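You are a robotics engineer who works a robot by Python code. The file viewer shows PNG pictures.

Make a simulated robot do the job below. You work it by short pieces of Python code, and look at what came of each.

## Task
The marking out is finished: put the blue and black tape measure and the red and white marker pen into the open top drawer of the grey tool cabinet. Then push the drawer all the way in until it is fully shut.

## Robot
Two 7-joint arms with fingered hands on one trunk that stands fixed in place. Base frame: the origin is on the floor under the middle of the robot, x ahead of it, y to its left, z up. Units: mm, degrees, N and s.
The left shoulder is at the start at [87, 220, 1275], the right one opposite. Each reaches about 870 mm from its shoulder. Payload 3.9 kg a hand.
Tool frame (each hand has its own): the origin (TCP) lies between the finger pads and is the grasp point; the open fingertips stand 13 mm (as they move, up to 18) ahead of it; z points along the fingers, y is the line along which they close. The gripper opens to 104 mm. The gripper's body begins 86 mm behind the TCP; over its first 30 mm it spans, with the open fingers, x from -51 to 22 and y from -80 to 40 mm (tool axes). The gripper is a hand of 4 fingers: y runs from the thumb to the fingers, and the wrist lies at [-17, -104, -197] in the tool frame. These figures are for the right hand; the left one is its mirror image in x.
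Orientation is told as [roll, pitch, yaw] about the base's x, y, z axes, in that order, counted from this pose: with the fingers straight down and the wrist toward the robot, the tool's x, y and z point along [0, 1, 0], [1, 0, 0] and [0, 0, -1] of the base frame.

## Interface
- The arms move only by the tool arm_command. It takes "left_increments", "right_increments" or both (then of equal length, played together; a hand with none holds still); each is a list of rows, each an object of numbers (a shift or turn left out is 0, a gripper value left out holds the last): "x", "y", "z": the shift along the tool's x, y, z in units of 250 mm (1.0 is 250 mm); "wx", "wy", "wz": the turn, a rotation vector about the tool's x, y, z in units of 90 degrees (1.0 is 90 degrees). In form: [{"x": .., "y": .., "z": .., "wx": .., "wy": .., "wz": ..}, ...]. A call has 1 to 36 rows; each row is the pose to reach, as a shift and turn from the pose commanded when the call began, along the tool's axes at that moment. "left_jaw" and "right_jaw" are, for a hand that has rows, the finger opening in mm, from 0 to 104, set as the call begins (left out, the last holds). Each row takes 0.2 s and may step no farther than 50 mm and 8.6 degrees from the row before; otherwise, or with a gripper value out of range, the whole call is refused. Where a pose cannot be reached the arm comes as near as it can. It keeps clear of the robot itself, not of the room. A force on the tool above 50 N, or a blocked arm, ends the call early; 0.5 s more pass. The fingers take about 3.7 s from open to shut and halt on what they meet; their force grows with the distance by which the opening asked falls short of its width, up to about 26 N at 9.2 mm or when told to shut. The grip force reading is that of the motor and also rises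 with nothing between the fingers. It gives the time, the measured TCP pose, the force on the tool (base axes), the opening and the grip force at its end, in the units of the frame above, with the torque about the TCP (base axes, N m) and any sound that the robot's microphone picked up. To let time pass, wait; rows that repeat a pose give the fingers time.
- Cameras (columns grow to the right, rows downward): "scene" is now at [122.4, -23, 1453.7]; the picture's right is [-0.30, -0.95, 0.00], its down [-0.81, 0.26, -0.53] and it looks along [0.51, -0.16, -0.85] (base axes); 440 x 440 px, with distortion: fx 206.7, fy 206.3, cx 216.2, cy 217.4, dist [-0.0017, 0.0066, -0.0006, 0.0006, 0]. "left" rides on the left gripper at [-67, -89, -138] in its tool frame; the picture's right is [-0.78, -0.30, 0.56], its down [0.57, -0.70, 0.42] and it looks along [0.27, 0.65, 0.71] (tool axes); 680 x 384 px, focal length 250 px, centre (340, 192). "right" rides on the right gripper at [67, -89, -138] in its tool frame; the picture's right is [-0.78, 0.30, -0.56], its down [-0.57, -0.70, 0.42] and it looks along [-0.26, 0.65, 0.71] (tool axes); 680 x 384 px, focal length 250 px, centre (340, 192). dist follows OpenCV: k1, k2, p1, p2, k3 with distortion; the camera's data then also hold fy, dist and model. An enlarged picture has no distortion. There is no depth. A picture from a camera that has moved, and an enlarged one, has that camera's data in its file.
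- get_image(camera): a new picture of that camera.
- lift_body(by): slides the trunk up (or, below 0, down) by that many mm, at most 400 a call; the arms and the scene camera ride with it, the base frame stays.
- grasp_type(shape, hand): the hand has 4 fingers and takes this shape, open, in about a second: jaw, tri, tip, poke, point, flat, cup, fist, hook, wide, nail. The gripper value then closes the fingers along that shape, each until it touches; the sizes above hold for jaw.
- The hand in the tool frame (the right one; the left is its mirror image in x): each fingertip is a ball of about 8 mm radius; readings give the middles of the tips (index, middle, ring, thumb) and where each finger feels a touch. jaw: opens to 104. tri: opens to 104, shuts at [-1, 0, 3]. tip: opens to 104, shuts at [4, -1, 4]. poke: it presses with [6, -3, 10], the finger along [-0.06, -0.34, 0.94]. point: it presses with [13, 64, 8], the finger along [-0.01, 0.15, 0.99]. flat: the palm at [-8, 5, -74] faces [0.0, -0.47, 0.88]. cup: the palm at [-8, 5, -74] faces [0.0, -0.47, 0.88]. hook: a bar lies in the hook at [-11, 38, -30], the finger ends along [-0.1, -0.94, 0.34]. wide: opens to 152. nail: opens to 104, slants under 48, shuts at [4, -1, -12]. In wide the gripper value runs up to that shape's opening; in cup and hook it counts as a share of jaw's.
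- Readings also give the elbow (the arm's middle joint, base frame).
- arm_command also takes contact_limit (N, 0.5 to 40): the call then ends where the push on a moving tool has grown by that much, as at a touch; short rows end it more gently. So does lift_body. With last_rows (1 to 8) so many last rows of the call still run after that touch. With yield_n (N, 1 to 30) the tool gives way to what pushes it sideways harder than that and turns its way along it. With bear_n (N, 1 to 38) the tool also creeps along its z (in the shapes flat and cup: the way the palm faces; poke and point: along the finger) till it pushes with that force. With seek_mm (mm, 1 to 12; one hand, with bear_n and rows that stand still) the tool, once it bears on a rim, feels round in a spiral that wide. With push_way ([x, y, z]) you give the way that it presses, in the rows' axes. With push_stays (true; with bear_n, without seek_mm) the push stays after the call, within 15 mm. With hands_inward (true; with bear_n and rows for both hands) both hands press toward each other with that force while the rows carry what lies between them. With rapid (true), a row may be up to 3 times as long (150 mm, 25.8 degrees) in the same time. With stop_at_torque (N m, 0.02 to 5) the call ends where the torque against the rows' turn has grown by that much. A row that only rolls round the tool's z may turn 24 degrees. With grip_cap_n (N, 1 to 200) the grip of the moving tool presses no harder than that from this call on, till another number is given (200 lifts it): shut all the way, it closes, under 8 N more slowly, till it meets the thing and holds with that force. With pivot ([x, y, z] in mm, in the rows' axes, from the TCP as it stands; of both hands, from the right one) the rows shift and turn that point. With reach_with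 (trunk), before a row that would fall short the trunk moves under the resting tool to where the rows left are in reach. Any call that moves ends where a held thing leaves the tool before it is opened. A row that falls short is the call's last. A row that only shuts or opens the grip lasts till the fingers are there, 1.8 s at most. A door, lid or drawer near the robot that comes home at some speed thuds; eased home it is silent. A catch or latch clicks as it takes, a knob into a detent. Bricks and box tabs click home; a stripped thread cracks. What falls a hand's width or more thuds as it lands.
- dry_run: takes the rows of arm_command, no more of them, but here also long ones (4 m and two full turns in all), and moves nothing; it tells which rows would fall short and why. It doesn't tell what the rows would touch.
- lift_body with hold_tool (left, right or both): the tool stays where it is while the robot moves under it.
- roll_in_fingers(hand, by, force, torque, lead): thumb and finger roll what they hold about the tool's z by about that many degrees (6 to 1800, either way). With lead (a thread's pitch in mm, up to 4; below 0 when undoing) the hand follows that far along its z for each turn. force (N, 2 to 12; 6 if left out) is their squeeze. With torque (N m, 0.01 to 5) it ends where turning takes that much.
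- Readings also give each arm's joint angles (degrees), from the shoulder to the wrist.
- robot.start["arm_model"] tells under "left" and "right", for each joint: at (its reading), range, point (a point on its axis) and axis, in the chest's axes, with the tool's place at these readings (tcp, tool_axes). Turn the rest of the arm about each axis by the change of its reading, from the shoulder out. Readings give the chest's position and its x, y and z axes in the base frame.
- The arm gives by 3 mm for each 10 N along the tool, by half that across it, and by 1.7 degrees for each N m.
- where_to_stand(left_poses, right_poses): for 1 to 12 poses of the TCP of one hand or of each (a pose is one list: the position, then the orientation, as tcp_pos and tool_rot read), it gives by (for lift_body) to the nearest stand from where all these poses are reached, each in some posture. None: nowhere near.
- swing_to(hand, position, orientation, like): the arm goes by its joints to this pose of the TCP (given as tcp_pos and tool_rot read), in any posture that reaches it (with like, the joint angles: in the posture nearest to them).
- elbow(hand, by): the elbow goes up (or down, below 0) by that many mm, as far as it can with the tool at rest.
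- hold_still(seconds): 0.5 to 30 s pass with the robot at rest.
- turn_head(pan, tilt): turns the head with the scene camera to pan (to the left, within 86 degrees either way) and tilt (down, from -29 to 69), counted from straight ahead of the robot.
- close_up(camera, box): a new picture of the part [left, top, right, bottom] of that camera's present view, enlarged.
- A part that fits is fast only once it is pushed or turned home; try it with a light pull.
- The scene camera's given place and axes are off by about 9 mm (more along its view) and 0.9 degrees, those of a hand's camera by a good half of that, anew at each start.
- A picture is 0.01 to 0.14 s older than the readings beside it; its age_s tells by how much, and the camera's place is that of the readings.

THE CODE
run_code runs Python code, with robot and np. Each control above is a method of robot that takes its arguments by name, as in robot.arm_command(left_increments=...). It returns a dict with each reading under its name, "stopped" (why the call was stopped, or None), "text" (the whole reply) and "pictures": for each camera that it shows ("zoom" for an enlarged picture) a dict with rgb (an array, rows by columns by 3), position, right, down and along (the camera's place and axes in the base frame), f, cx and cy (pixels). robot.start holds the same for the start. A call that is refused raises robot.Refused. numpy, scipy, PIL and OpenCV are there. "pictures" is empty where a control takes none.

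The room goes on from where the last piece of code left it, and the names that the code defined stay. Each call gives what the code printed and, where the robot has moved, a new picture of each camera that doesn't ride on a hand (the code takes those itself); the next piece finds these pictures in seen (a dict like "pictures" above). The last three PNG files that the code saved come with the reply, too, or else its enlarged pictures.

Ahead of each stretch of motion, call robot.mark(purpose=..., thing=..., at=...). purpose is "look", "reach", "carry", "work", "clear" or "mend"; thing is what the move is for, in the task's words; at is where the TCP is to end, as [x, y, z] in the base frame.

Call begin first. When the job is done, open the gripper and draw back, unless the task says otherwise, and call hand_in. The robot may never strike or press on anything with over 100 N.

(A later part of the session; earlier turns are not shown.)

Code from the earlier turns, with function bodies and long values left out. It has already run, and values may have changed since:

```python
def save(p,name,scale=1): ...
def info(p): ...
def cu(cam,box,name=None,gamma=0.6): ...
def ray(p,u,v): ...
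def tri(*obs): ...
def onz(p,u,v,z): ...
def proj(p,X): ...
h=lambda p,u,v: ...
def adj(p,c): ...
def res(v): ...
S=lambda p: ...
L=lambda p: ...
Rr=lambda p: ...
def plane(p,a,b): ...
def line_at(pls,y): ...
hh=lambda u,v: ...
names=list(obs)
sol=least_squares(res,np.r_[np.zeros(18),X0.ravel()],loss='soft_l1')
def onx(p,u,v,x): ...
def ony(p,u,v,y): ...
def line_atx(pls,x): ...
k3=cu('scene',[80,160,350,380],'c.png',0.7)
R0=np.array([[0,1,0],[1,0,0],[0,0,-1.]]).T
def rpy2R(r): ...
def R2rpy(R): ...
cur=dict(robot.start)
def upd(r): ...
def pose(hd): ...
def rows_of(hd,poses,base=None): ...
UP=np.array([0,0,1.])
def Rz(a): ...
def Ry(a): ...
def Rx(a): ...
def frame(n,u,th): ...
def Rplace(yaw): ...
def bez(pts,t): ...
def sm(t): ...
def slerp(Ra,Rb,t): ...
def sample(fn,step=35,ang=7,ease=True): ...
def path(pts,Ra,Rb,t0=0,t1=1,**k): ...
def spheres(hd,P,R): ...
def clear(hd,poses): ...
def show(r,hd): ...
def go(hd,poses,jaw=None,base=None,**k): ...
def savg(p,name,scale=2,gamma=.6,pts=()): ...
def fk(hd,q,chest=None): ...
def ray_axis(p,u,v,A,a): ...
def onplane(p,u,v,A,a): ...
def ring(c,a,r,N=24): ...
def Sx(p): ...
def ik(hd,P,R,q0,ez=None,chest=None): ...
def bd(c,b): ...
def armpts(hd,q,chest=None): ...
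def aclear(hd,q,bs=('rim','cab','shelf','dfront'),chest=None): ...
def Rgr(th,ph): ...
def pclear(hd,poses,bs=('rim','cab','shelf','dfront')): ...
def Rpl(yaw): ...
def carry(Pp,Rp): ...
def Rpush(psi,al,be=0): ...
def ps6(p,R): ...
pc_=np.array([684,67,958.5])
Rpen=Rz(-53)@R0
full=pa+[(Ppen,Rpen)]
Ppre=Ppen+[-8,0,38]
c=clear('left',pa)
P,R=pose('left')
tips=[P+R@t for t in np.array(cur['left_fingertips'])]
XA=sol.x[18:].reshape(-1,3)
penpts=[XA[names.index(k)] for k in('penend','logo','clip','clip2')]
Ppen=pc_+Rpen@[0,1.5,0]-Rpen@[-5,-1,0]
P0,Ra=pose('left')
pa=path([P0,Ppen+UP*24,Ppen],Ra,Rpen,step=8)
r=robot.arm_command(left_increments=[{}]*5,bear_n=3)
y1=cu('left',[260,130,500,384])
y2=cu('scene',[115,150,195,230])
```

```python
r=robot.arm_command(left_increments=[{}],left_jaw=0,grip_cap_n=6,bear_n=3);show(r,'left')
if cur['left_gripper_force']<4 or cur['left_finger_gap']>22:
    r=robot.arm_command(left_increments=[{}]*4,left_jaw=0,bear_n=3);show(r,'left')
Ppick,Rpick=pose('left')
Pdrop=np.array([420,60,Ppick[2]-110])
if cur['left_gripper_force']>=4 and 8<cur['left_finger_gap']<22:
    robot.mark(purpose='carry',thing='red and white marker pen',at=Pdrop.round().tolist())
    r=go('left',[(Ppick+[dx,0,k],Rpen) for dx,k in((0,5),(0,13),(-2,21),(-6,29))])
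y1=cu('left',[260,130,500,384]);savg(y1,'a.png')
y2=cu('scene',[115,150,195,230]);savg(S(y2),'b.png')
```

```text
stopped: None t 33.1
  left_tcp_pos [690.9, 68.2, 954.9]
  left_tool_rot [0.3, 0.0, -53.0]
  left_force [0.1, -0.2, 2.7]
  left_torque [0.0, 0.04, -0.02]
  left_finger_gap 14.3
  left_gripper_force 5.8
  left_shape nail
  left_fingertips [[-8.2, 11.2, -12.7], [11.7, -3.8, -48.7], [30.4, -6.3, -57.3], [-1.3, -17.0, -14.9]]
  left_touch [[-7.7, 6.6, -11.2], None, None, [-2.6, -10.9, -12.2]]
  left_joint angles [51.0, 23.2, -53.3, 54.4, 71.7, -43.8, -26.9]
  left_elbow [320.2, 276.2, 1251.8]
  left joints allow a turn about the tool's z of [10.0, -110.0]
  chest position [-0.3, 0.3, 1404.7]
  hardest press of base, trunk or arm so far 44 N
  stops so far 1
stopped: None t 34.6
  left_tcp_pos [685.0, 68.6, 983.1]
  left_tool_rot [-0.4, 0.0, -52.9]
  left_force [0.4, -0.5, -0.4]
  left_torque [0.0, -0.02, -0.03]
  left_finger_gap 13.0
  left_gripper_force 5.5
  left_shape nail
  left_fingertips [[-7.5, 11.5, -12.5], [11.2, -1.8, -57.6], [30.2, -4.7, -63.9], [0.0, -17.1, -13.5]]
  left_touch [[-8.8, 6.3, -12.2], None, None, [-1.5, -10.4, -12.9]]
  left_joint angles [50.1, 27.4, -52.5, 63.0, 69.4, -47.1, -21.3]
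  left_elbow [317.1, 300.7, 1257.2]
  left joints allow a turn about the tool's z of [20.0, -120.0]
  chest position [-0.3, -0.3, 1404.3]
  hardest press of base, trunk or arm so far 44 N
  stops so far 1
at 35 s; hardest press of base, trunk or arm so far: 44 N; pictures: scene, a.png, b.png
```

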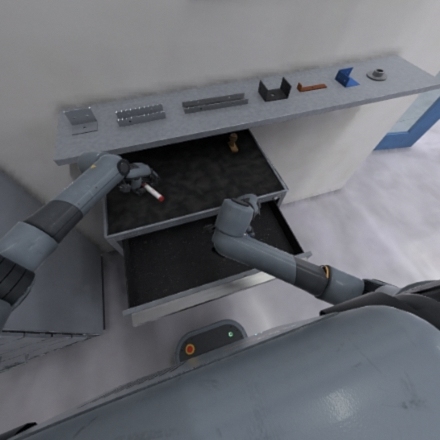

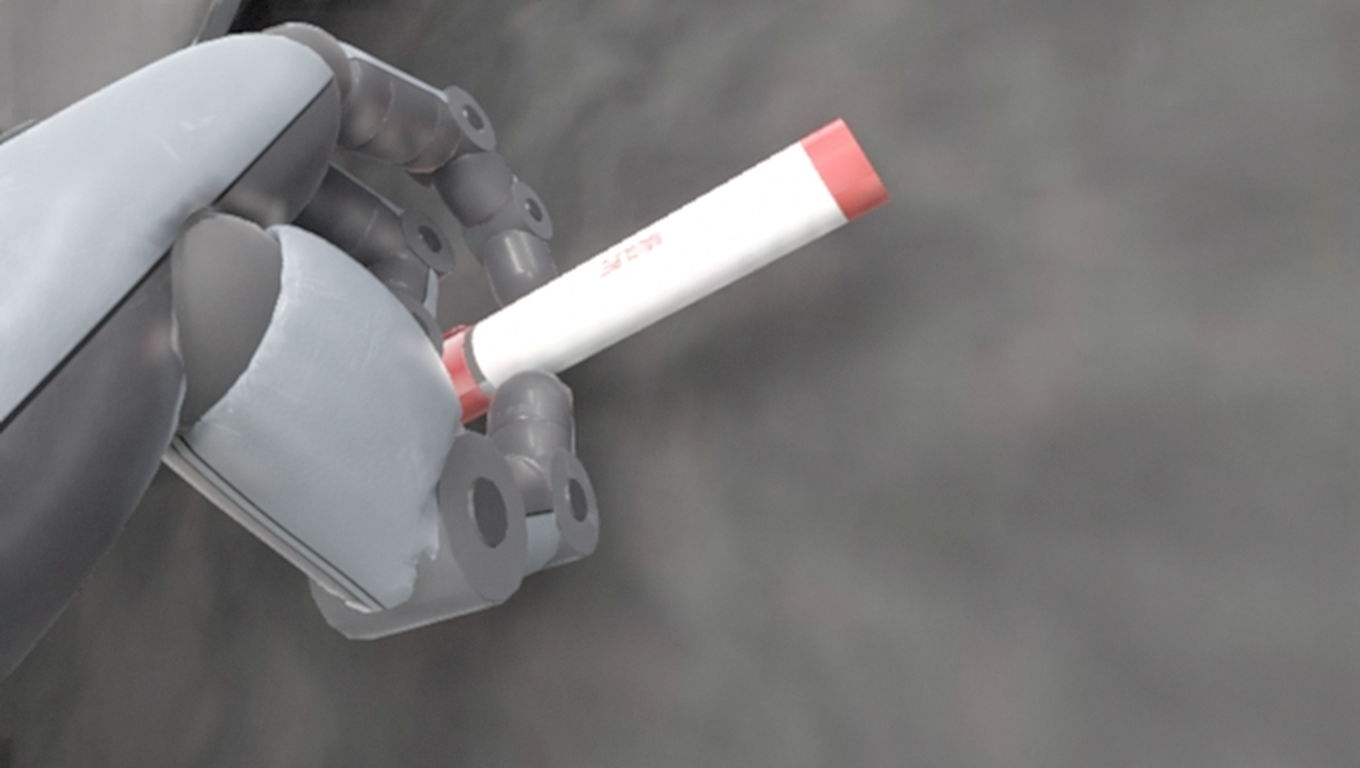

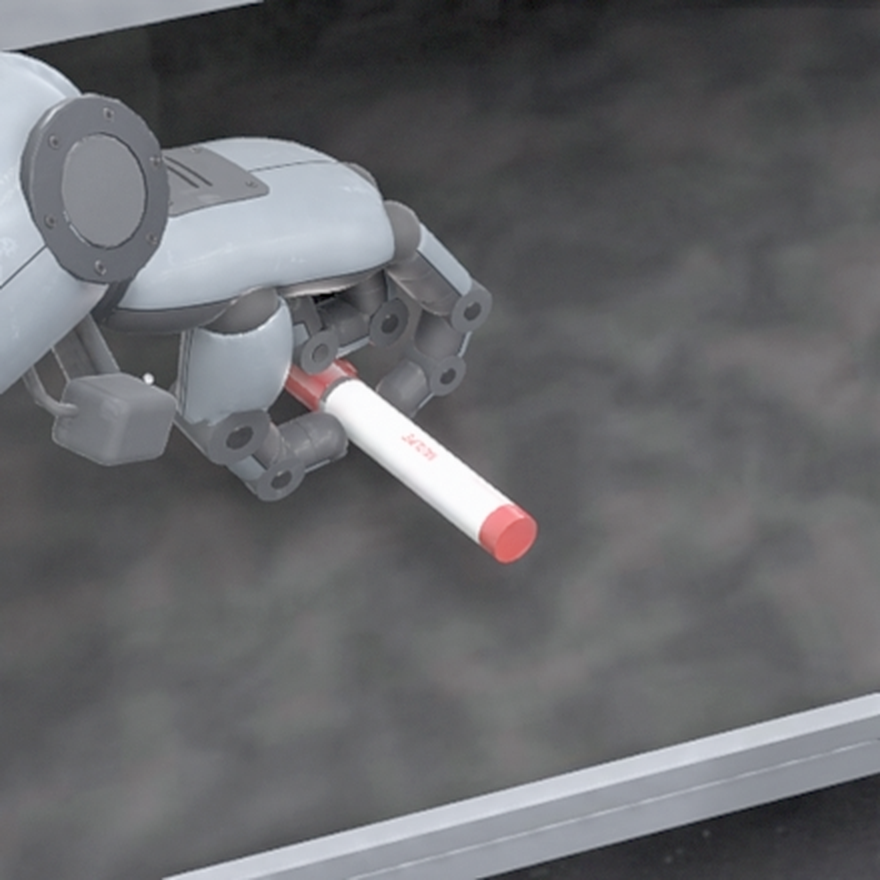

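```python
P0,Ra=pose('left')
Pdrop=np.array([418,60,Ppick[2]-110])
pa=path([P0,P0+[-40,0,35],Pdrop+[30,0,185],Pdrop+[0,0,170],Pdrop+[0,0,14]],Ra,Rpen,step=28)
pen_t=[np.array([-5,-2,-12])+np.array([np.cos(.12),np.sin(.12),0])*k for k in(-72,0,72)]
print(len(pa),pclear('left',pa,bs=('rim','cab','shelf','dfront','dL')),clear('left',pa),min(bd(p+r_@t,'rim')-10 for p,r_ in pa for t in pen_t))
assert 'every row' in robot.dry_run(left_increments=rows_of('left',pa))['text']
assert min(bd(p+r_@t,'rim')-10 for p,r_ in pa for t in pen_t)>22
r=go('left',pa)
if not r['stopped']:
    r=go('left',[(Pdrop+UP*k,Rpen) for k in np.arange(11,-12,-2.5)],contact_limit=2.5)
y1=cu('left',[260,130,500,384]);savg(y1,'a.png')
y2=cu('scene',[115,210,215,310]);savg(S(y2),'b.png')
```

```text
16 ({'rim': (145, 'wrist', 15), 'cab': (150, 'wrist', 15), 'shelf': (63, 'wrist', 0), 'dfront': (67, 'cam', 15), 'dL': (112, 'wrist', 15)}, array([ 10.,  40., -60., 103.,  24., -37.,   9.]), np.float64(0.0)) {'shelf': (30, 'kn3', 0), 'cab': (25, 'mid', 0), 'dfront': (66, 'cam', 15), 'stamp': (328, 'idx', 0), 'dR': (399, 'idxm', 15), 'dL': (78, 'thm', 14), 'rim': (32, 'mid', 8)} 35.06570418424387
stopped: None t 38.2
  left_tcp_pos [416.9, 61.1, 855.9]
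  left_tool_rot [0.1, 0.1, -53.2]
  left_force [-0.4, 0.0, -0.7]
  left_torque [0.0, 0.0, 0.04]
  left_finger_gap 13.0
  left_gripper_force 6.4
  left_shape nail
  left_fingertips [[-7.5, 11.5, -12.5], [11.2, -1.8, -57.6], [30.2, -4.7, -63.9], [0.0, -17.1, -13.5]]
  left_touch [[-8.2, 5.9, -12.5], None, None, [-1.7, -10.3, -13.5]]
  left_joint angles [10.4, 40.4, -60.8, 102.6, 23.3, -35.8, 9.2]
  left_elbow [138.2, 387.8, 1174.1]
  left joints allow a turn about the tool's z of [250.0, -80.0]
  chest position [-0.4, -0.1, 1404.7]
  hardest press of base, trunk or arm so far 44 N
  stops so far 1
stopped: stopped in row 7 (left hand): the force on the tool changed by as much as was asked; the commanded pose now lies on the row's line, as far along as the tool got t 40.1
  left_tcp_pos [419.6, 59.6, 846.3]
  left_tool_rot [0.1, 0.1, -53.2]
  left_force [1.0, 0.4, 0.6]
  left_torque [-0.01, -0.01, 0.01]
  left_finger_gap 12.9
  left_gripper_force 6.4
  left_shape nail
  left_fingertips [[-7.5, 11.5, -12.5], [11.2, -1.8, -57.6], [30.2, -4.7, -63.9], [0.0, -17.1, -13.5]]
  left_touch [[-8.0, 7.1, -12.6], None, None, [-1.3, -10.8, -13.2]]
  left_joint angles [10.7, 39.2, -61.1, 100.3, 23.3, -34.6, 8.7]
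  left_elbow [139.7, 382.3, 1173.4]
  left joints allow a turn about the tool's z of [220.0, -80.0]
  chest position [-0.2, -0.2, 1404.6]
  hardest press of base, trunk or arm so far 44 N
  stops so far 1
  stopped in row 7 (left hand) the force on the tool changed by as much as was asked; the commanded pose now lies on the row's line, as far along as the tool got
at 40 s; hardest press of base, trunk or arm so far: 44 N; pictures: scene, a.png, b.png
```

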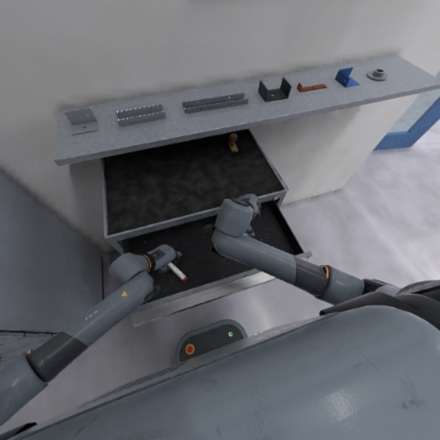

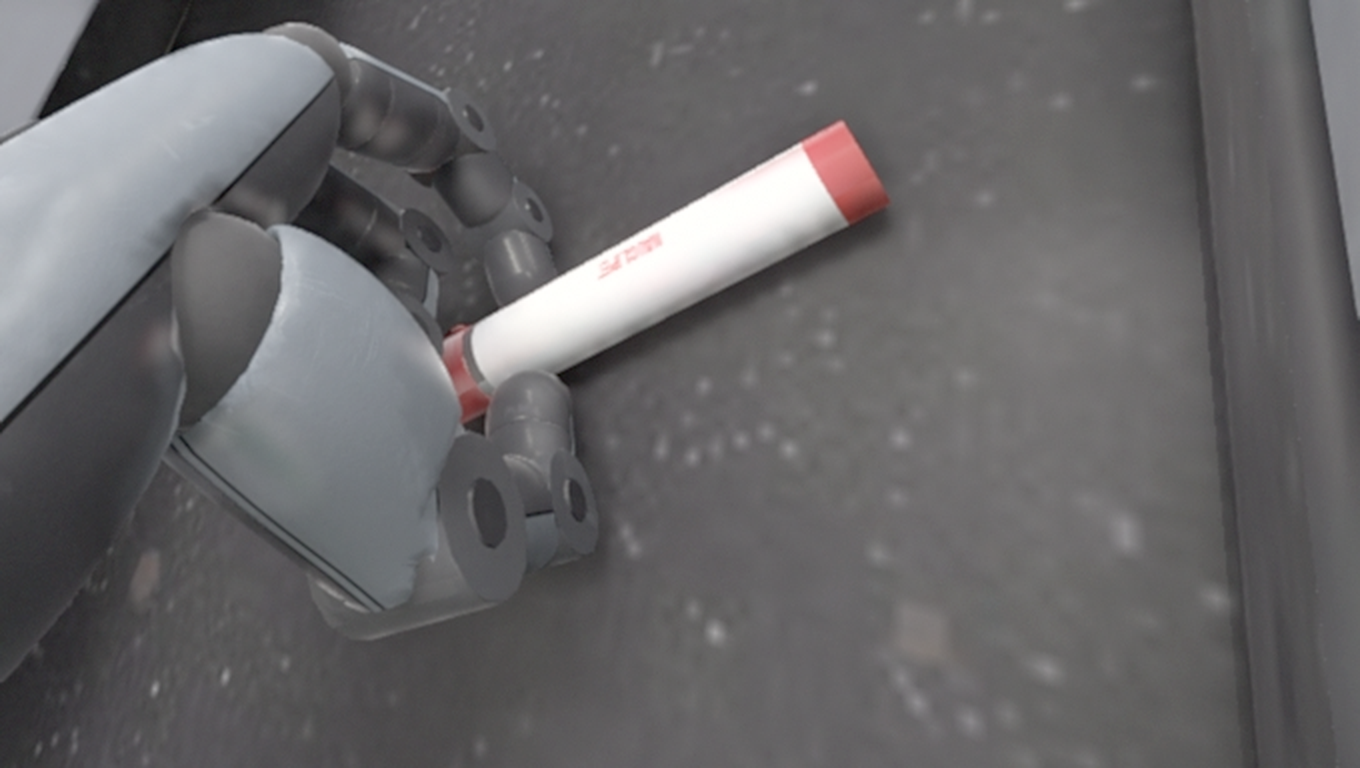

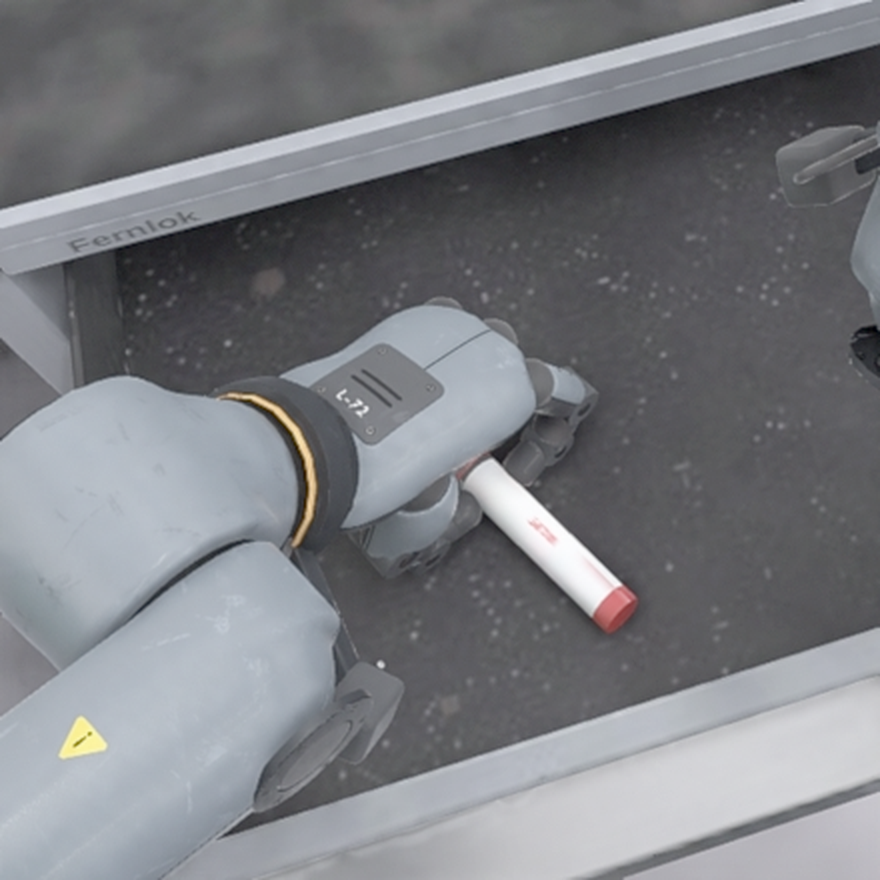

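```python
Pl=np.array([430,170,1050.])
robot.mark(purpose='clear',thing='red and white marker pen',at=Pl.tolist())
r=robot.arm_command(left_increments=[{}],left_jaw=38);show(r,'left')
P0,Ra=pose('left')
pa=path([P0,P0+UP*120,Pl+[0,-70,-40],Pl],Ra,Rpen,step=32)
print(pclear('left',pa,bs=('rim','dfront','dL')),clear('left',pa))
assert 'every row' in robot.dry_run(left_increments=rows_of('left',pa))['text'] and cur['left_finger_gap']>32
r=go('left',pa)
y1=robot.get_image(camera='left')['pictures']['left'];savg(y1,'a.png')
y2=cu('scene',[100,150,340,350]);savg(S(y2),'b.png',pts=[[244.5,203,900],[244.5,-406,900],[278,203,900],[278,223,914],[278,-423,914],[244.5,203,875]])
y3=robot.get_image(camera='right')['pictures']['right'];savg(y3,'c.png',pts=[[244.5,-406,900],[278,-406,900],[278,-423,914],[292,-423,914]])
```

```text
stopped: None t 41.6
  left_tcp_pos [419.5, 59.4, 846.8]
  left_tool_rot [0.1, 0.0, -53.2]
  left_force [0.2, 0.3, 1.5]
  left_mean force [0.22, -0.14, 0.92]
  left_torque [0.0, -0.01, 0.02]
  left_finger_gap 42.2
  left_gripper_force 5.9
  left_shape nail
  left_fingertips [[-9.9, 27.7, -12.2], [11.0, -4.1, -45.5], [30.1, -7.1, -55.2], [-0.7, -27.6, -13.2]]
  left_touch [[-13.9, 22.4, -4.4], None, None, None]
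  left_joint angles [10.7, 39.2, -61.1, 100.3, 23.3, -34.6, 8.7]
  left_elbow [139.7, 382.3, 1173.4]
  left joints allow a turn about the tool's z of [220.0, -80.0]
  chest position [-0.5, -0.2, 1404.7]
  hardest press of base, trunk or arm so far 44 N
  stops so far 1
({'rim': (143, 'wrist', 0), 'dfront': (65, 'cam', 0), 'dL': (111, 'wrist', 0)}, array([ 11.,  76., -41., 134.,  55., -42.,   6.]), np.float64(0.0)) {'shelf': (227, 'ring', 9), 'cab': (36, 'ring', 2), 'dfront': (65, 'cam', 0), 'stamp': (462, 'ring', 1), 'dR': (398, 'idx', 0), 'dL': (77, 'th', 3), 'rim': (36, 'ring', 2)}
stopped: None t 44.1
  left_tcp_pos [428.2, 170.5, 1050.4]
  left_tool_rot [0.2, -0.3, -52.7]
  left_force [-0.4, -0.3, 0.0]
  left_torque [-0.02, 0.0, 0.01]
  left_finger_gap 38.1
  left_gripper_force 0.0
  left_shape nail
  left_fingertips [[-10.4, 26.2, -12.5], [11.0, -4.1, -45.5], [30.1, -7.1, -55.2], [-0.7, -27.6, -13.2]]
  left_joint angles [10.1, 76.3, -41.2, 135.0, 53.6, -41.7, 6.9]
  left_elbow [126.2, 494.7, 1326.2]
  left joints allow a turn about the tool's z of [210.0, -130.0]
  chest position [-0.5, -0.0, 1404.7]
  hardest press of base, trunk or arm so far 44 N
  stops so far 1
at 44 s; hardest press of base, trunk or arm so far: 44 N; pictures: scene, a.png, b.png, c.png
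```

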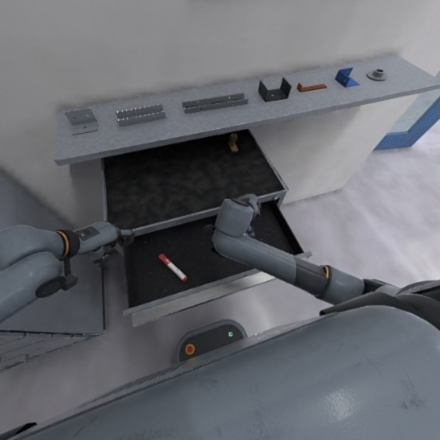

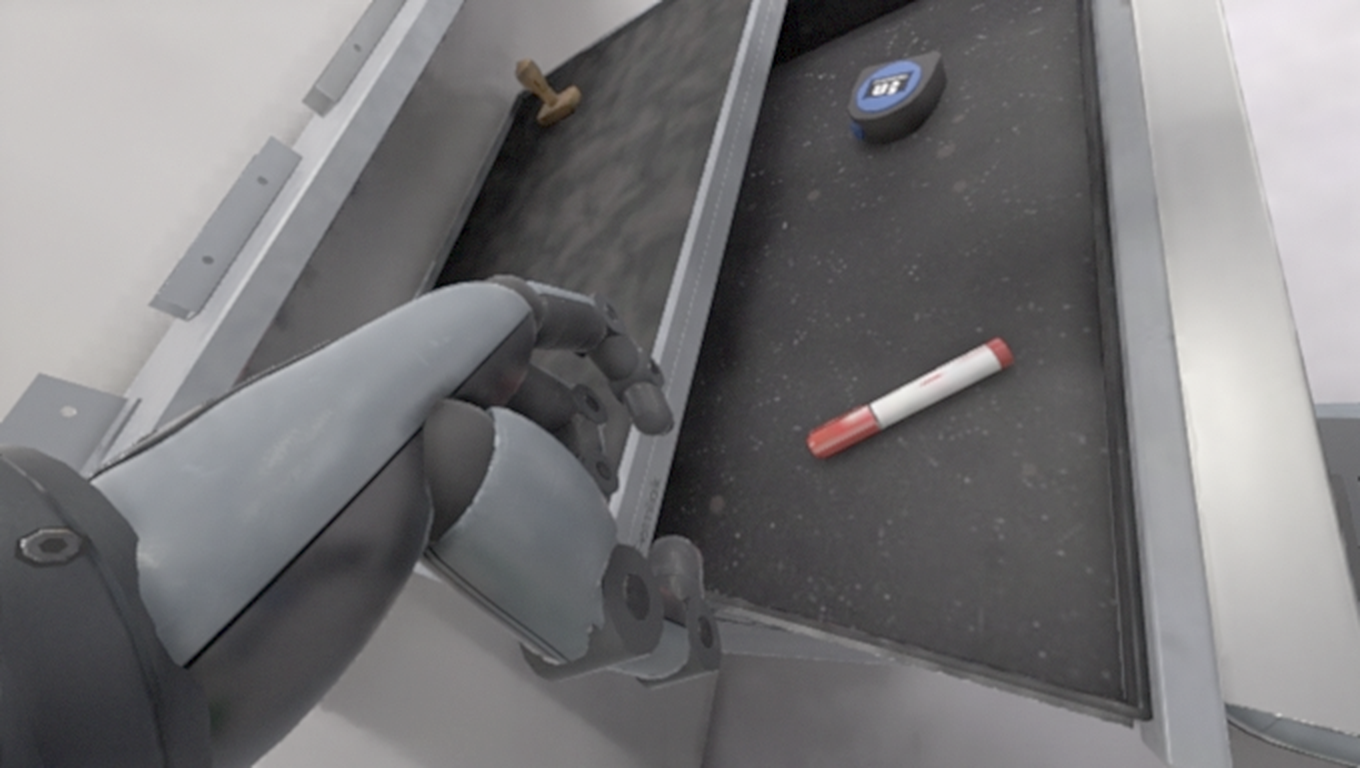

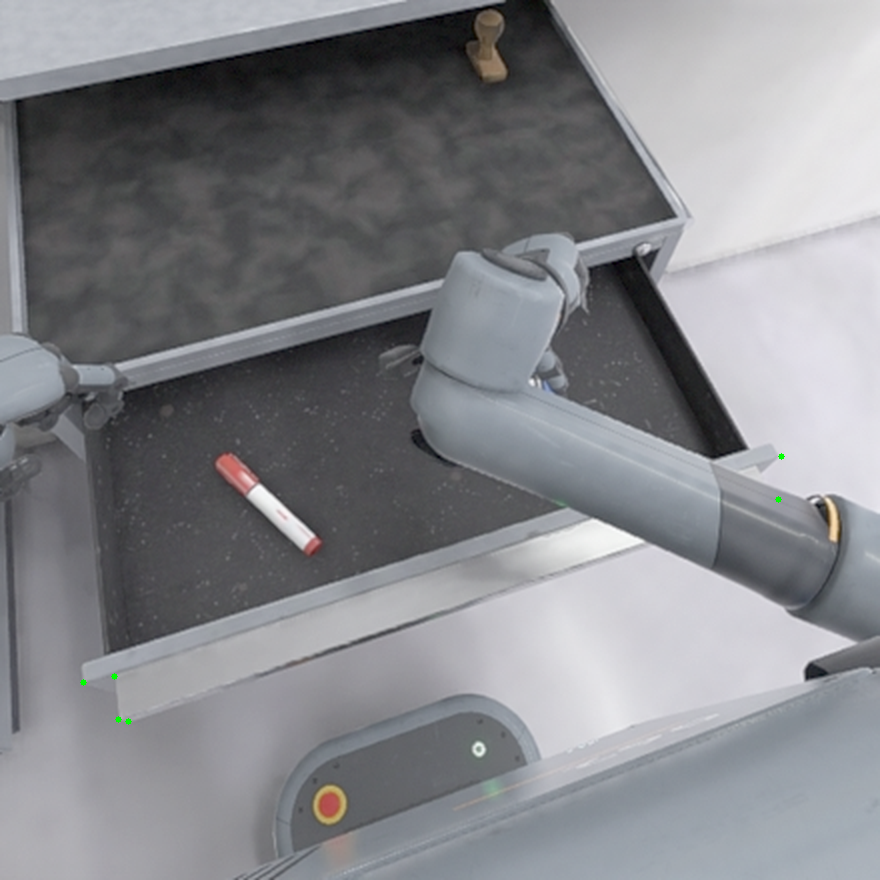

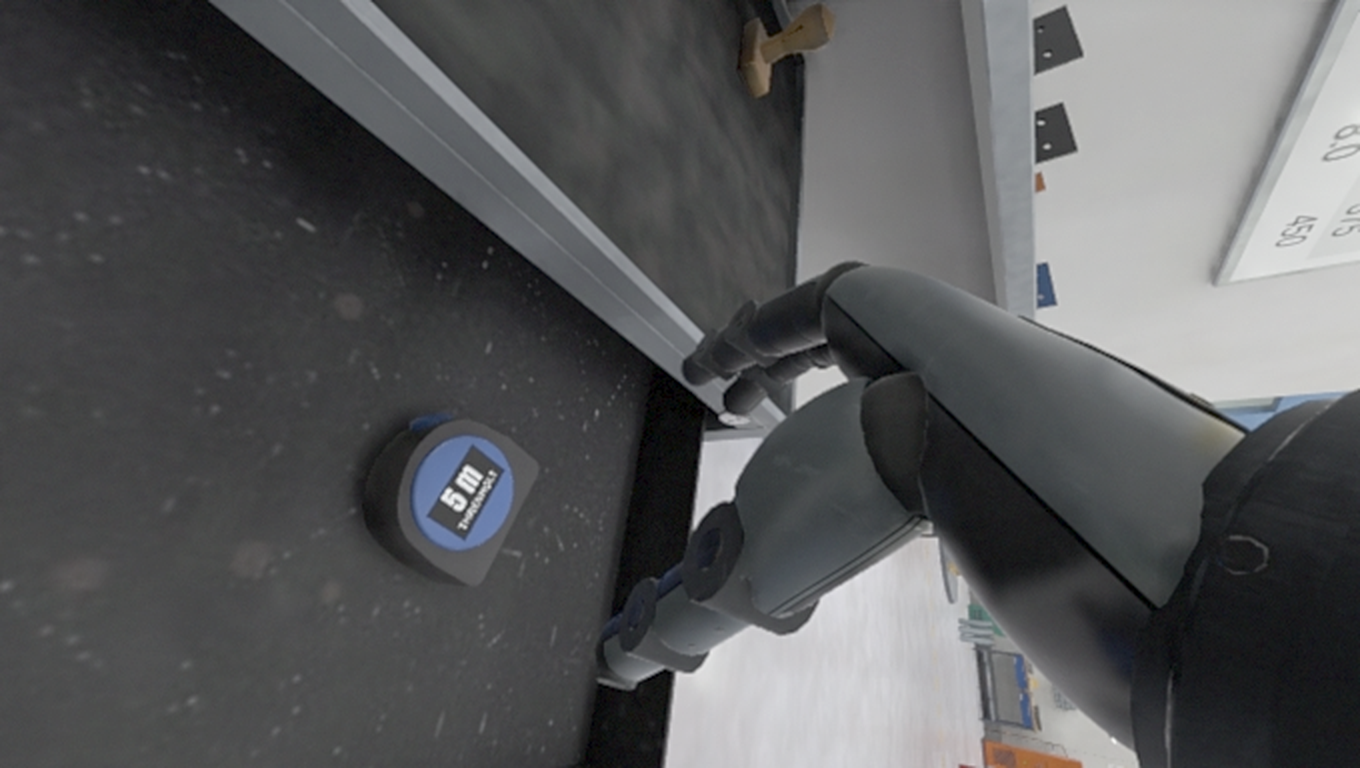

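```python
fe=[plane(y1,hh(1222,2),hh(1358,622)),plane(S(k3),hh(107,610),hh(818,375)),plane(S(y2),hh(120,719),hh(636,540))]
be=[plane(y1,hh(1133,2),hh(1222,690)),plane(S(k3),hh(68,570),hh(820,332))]
for y in(50,-150):print(line_at(fe,y),line_at(be,y))
y4=cu('scene',[120,300,160,335]);savg(y4,'a.png',gamma=1)
P0,Ra=pose('right')
def appr(y,R_,z=890,x=214):
    E=np.array([x,y,z])
    return path([P0,P0+[-60,-20,-50],[x+20,y-60,975],[x-8,y,970],E],Ra,R_,0,.85,step=35,ang=7)
for y in(-170,-220):
  for psi,al,be_ in[(20,0,0),(20,15,0),(35,10,0),(35,25,0),(55,10,0),(55,25,0),(30,25,20),(10,20,25)]:
        R_=Rpush(psi,al,be_);pa=appr(y,R_)
        ps_=pa+[([x,y,890],R_) for x in (280,350,420,500)]
        t=robot.dry_run(right_increments=rows_of('right',ps_))['text'].split('\n')[0]
        print(y,psi,al,be_,len(pa),t[:170])
```

```text
(array([244.67, 904.74]), array([ 0.06, -0.62,  0.67])) (array([280.  , 906.03]), array([0., 0.]))
(array([244.95, 911.42]), array([ 0.13, -1.46,  1.58])) (array([279.66, 908.97]), array([ 0., -0.]))
-170 20 0 0 12 every row is in reach
-170 20 15 0 12 every row is in reach
-170 35 10 0 13 every row is in reach
-170 35 25 0 13 every row is in reach
-170 55 10 0 15 every row is in reach
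-170 55 25 0 16 every row is in reach
-170 30 25 20 15 every row is in reach
-170 10 20 25 14 every row is in reach
-220 20 0 0 12 every row is in reach
-220 20 15 0 12 every row is in reach
-220 35 10 0 13 every row is in reach
-220 35 25 0 13 every row is in reach
-220 55 10 0 15 every row is in reach
-220 55 25 0 16 every row is in reach
-220 30 25 20 15 every row is in reach
-220 10 20 25 14 every row is in reach
at 44 s; hardest press of base, trunk or arm so far: 44 N; pictures: scene, a.png
```

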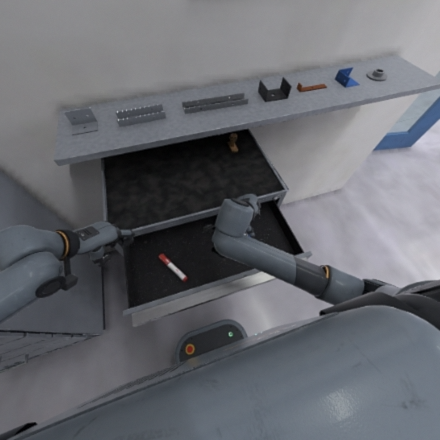

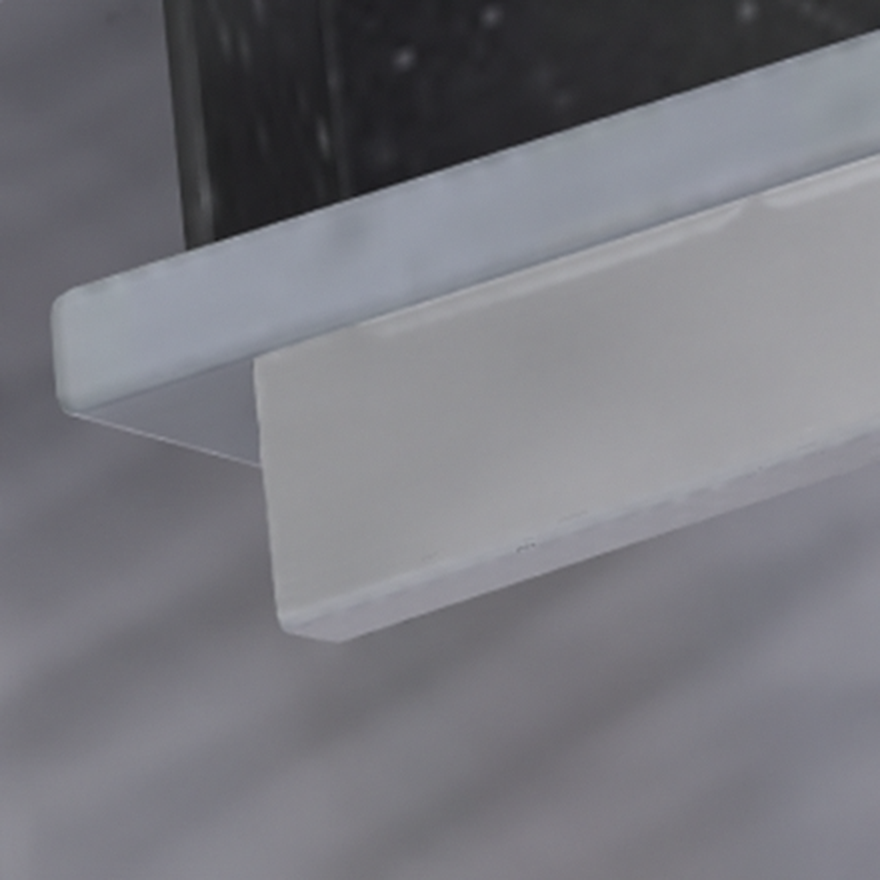

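```python
fing=[([7,8,4],9),([-11,8,4],9),([0,-9,3],10),([9,25,-12],10),([-11,25,-12],10),([10,45,-42],11),([-11,45,-42],11),([-38,35,-40],12),([0,-30,-12],12),([0,-48,-35],16),([69,-93,-143],24)]
def fcl(poses,b):return min((round(bd(np.array(p)+r_@c,b)-rad),i) for i,(p,r_) in enumerate(poses) for c,rad in fing+([([12,53,4],9),([-11,53,4],9),([0,-55,4],10)] if i<6 else [([12,30,4],9),([-11,30,4],9),([0,-30,4],10)] if i<12 else []))
def appr(y,R_,z=875,x=196):
    E=np.array([x,y,z])
    return path([P0,P0+[-60,-20,-45],[x+20,y-50,965],[x-14,y,985],E],Ra,R_,0,.85,step=26,ang=6)
for y in(-170,-200,-230):
  for psi,al in[(20,18),(25,22),(25,28),(35,25)]:
        R_=Rpush(psi,al);pa=appr(y,R_)
        ps_=pa+[([x,y,875],R_) for x in (240,280,350,420,475)]
        t=robot.dry_run(right_increments=rows_of('right',ps_))['text'].split('\n')[0]
        print(y,psi,al,len(pa),fcl(pa,'dfront'),fcl(ps_,'rim'),t[:150])
R_=Rpush(25,22);pa=appr(-200,R_);print(pclear('right',pa),pclear('right',pa+[([x,-200,875],R_) for x in (240,280,350,420,475)]))
```

```text
-170 20 18 15 (8, 14) (14, 19) every row is in reach
-170 25 22 16 (11, 15) (16, 20) every row is in reach
-170 25 28 16 (18, 15) (22, 20) every row is in reach
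-170 35 25 17 (13, 16) (16, 21) every row is in reach
-200 20 18 15 (8, 14) (14, 19) every row is in reach
-200 25 22 16 (11, 15) (16, 20) every row is in reach
-200 25 28 16 (18, 15) (22, 20) every row is in reach
-200 35 25 17 (13, 16) (16, 21) every row is in reach
-230 20 18 15 (8, 14) (14, 19) every row is in reach
-230 25 22 16 (11, 15) (16, 20) every row is in reach
-230 25 28 16 (18, 15) (22, 20) every row is in reach
-230 35 25 17 (13, 16) (16, 21) every row is in reach
({'rim': (190, 'cam', 0), 'cab': (195, 'cam', 0), 'shelf': (333, 'cam', 0), 'dfront': (145, 'cam', 4)}, array([ -32.,   65.,  -56.,  106., -101.,  -40.,  127.]), np.float64(0.0)) ({'rim': (177, 'wrist', 20), 'cab': (180, 'wrist', 20), 'shelf': (333, 'cam', 0), 'dfront': (17, 'disc', 20)}, array([  0.,  52., -52.,  90., -65., -18., 104.]), np.float64(0.0))
at 44 s; hardest press of base, trunk or arm so far: 44 N; pictures: scene
```

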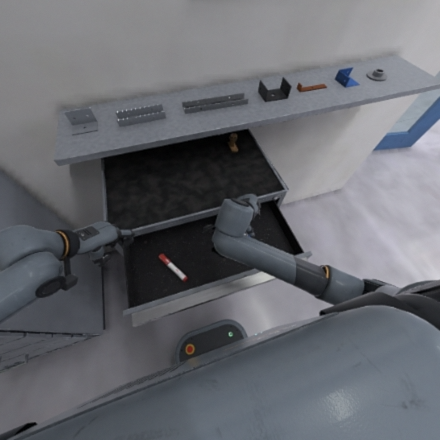

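```python
yp=-190;Rps=Rpush(25,28);P0,Ra=pose('right');pa=appr(yp,Rps)
print(fcl(pa,'dfront'),pclear('right',pa))
assert 'every row' in robot.dry_run(right_increments=rows_of('right',pa+[([x,yp,875],Rps) for x in (240,280,350,420,475)]))['text']
robot.mark(purpose='reach',thing='top drawer of the grey tool cabinet',at=[196,yp,875])
r=go('right',pa,jaw=0)
y3=robot.get_image(camera='right')['pictures']['right'];savg(y3,'a.png',pts=[[244.5,y,z] for y in(-100,-150,-200,-250) for z in(886,910)])
y2=cu('scene',[100,170,340,380]);savg(S(y2),'b.png')
```

```text
(18, 15) ({'rim': (190, 'cam', 0), 'cab': (195, 'cam', 0), 'shelf': (333, 'cam', 0), 'dfront': (142, 'cam', 4)}, array([ -28.,   63.,  -61.,  103., -105.,  -48.,  129.]), np.float64(0.0))
stopped: None t 47.7
  right_tcp_pos [197.1, -189.1, 876.3]
  right_tool_rot [-12.4, -25.5, 27.9]
  right_force [-1.0, -0.4, 1.1]
  right_torque [0.0, -0.01, 0.0]
  right_finger_gap 0.1
  right_gripper_force 3.2
  right_shape tri
  right_fingertips [[7.1, 4.8, 3.4], [-11.0, 4.2, 3.6], [-29.2, -7.2, -54.3], [-0.8, -8.4, 3.1]]
  right_joint angles [-31.2, 61.5, -57.5, 102.5, -108.2, -45.7, 130.3]
  right_elbow [-42.3, -457.6, 1273.1]
  right joints allow a turn about the tool's z of [150.0, -290.0]
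  chest position [-0.5, -0.2, 1404.5]
  hardest press of base, trunk or arm so far 44 N
  stops so far 1
at 48 s; hardest press of base, trunk or arm so far: 44 N; pictures: scene, a.png, b.png
```

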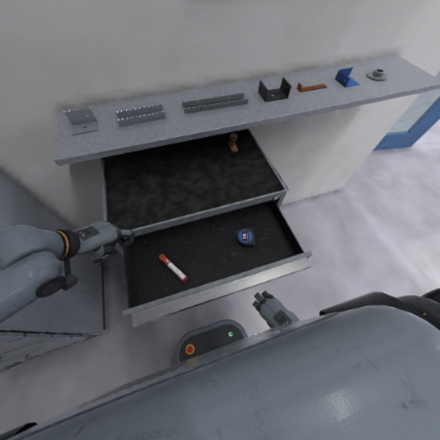

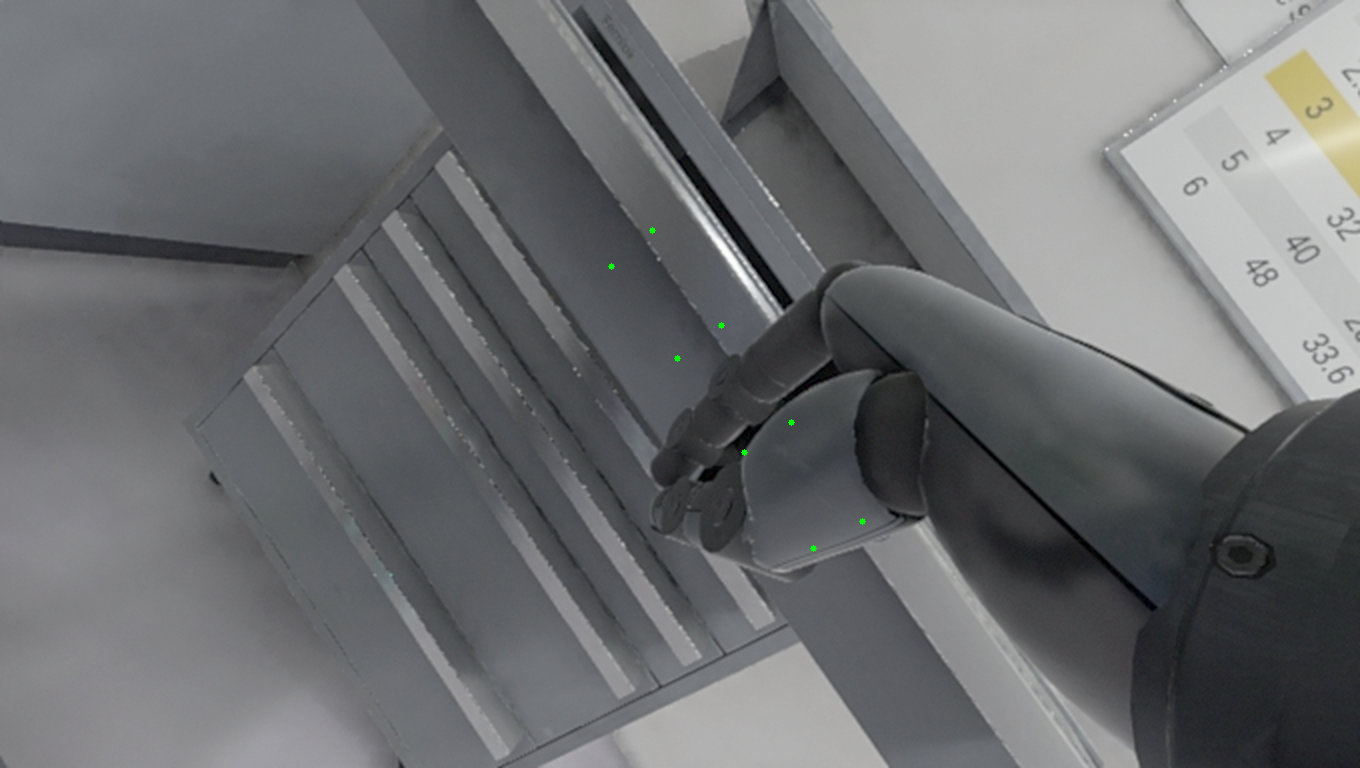

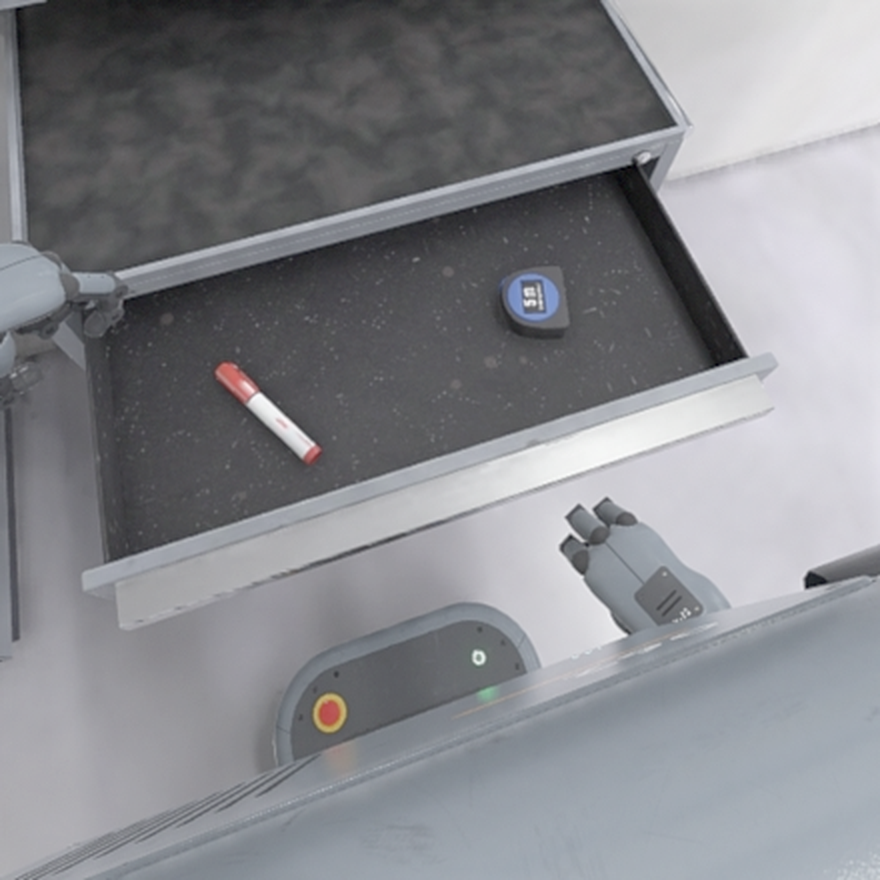

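```python
print(info(y3))
lo=[plane(y3,hh(476,2),hh(728,356)),plane(S(y4),hh(335,641),hh(878,463))]
hi=[plane(y3,hh(545,2),hh(768,312)),plane(S(y4),hh(285,620),hh(878,420))]
for y in(0,-150):print(line_at(lo,y)[0],line_at(hi,y)[0])
print('front bottom',onx(y3,*hh(358,2),279),onx(y3,*hh(650,440),279),onx(y3,*hh(885,766),279))
print('rail low',onx(y3,*hh(585,8),534),onx(y3,*hh(790,300),534))
y5=cu('right',[200,0,480,300]);savg(y5,'a.png')
y6=cu('scene',[230,260,310,340]);P,R=pose('right');savg(S(y6),'b.png',pts=[P+R@np.array(c) for c,_ in fing[:8]])
y7=robot.get_image(camera='left')['pictures']['left'];savg(y7,'c.png',pts=[P+R@np.array(c) for c,_ in fing[:8]])
```

```text
{'position': array([  36. , -168.5,  945.9]), 'right': array([ 0.27, -0.58,  0.77]), 'down': array([-0.15, -0.81, -0.57]), 'along': array([ 0.95,  0.04, -0.3 ]), 'f': 249.7, 'cx': 340.0, 'cy': 192.0, 'age_s': 0.045}
[237.38 907.43] [240.01 930.36]
[236.49 906.47] [240.63 929.27]
front bottom [279.  113.5 847. ] [ 279.  -172.8  837.8] [ 279.  -378.2  839.4]
rail low [534.  206.5 935.6] [ 534.  -145.4  928.7]
at 48 s; hardest press of base, trunk or arm so far: 44 N; pictures: a.png, b.png, c.png
```

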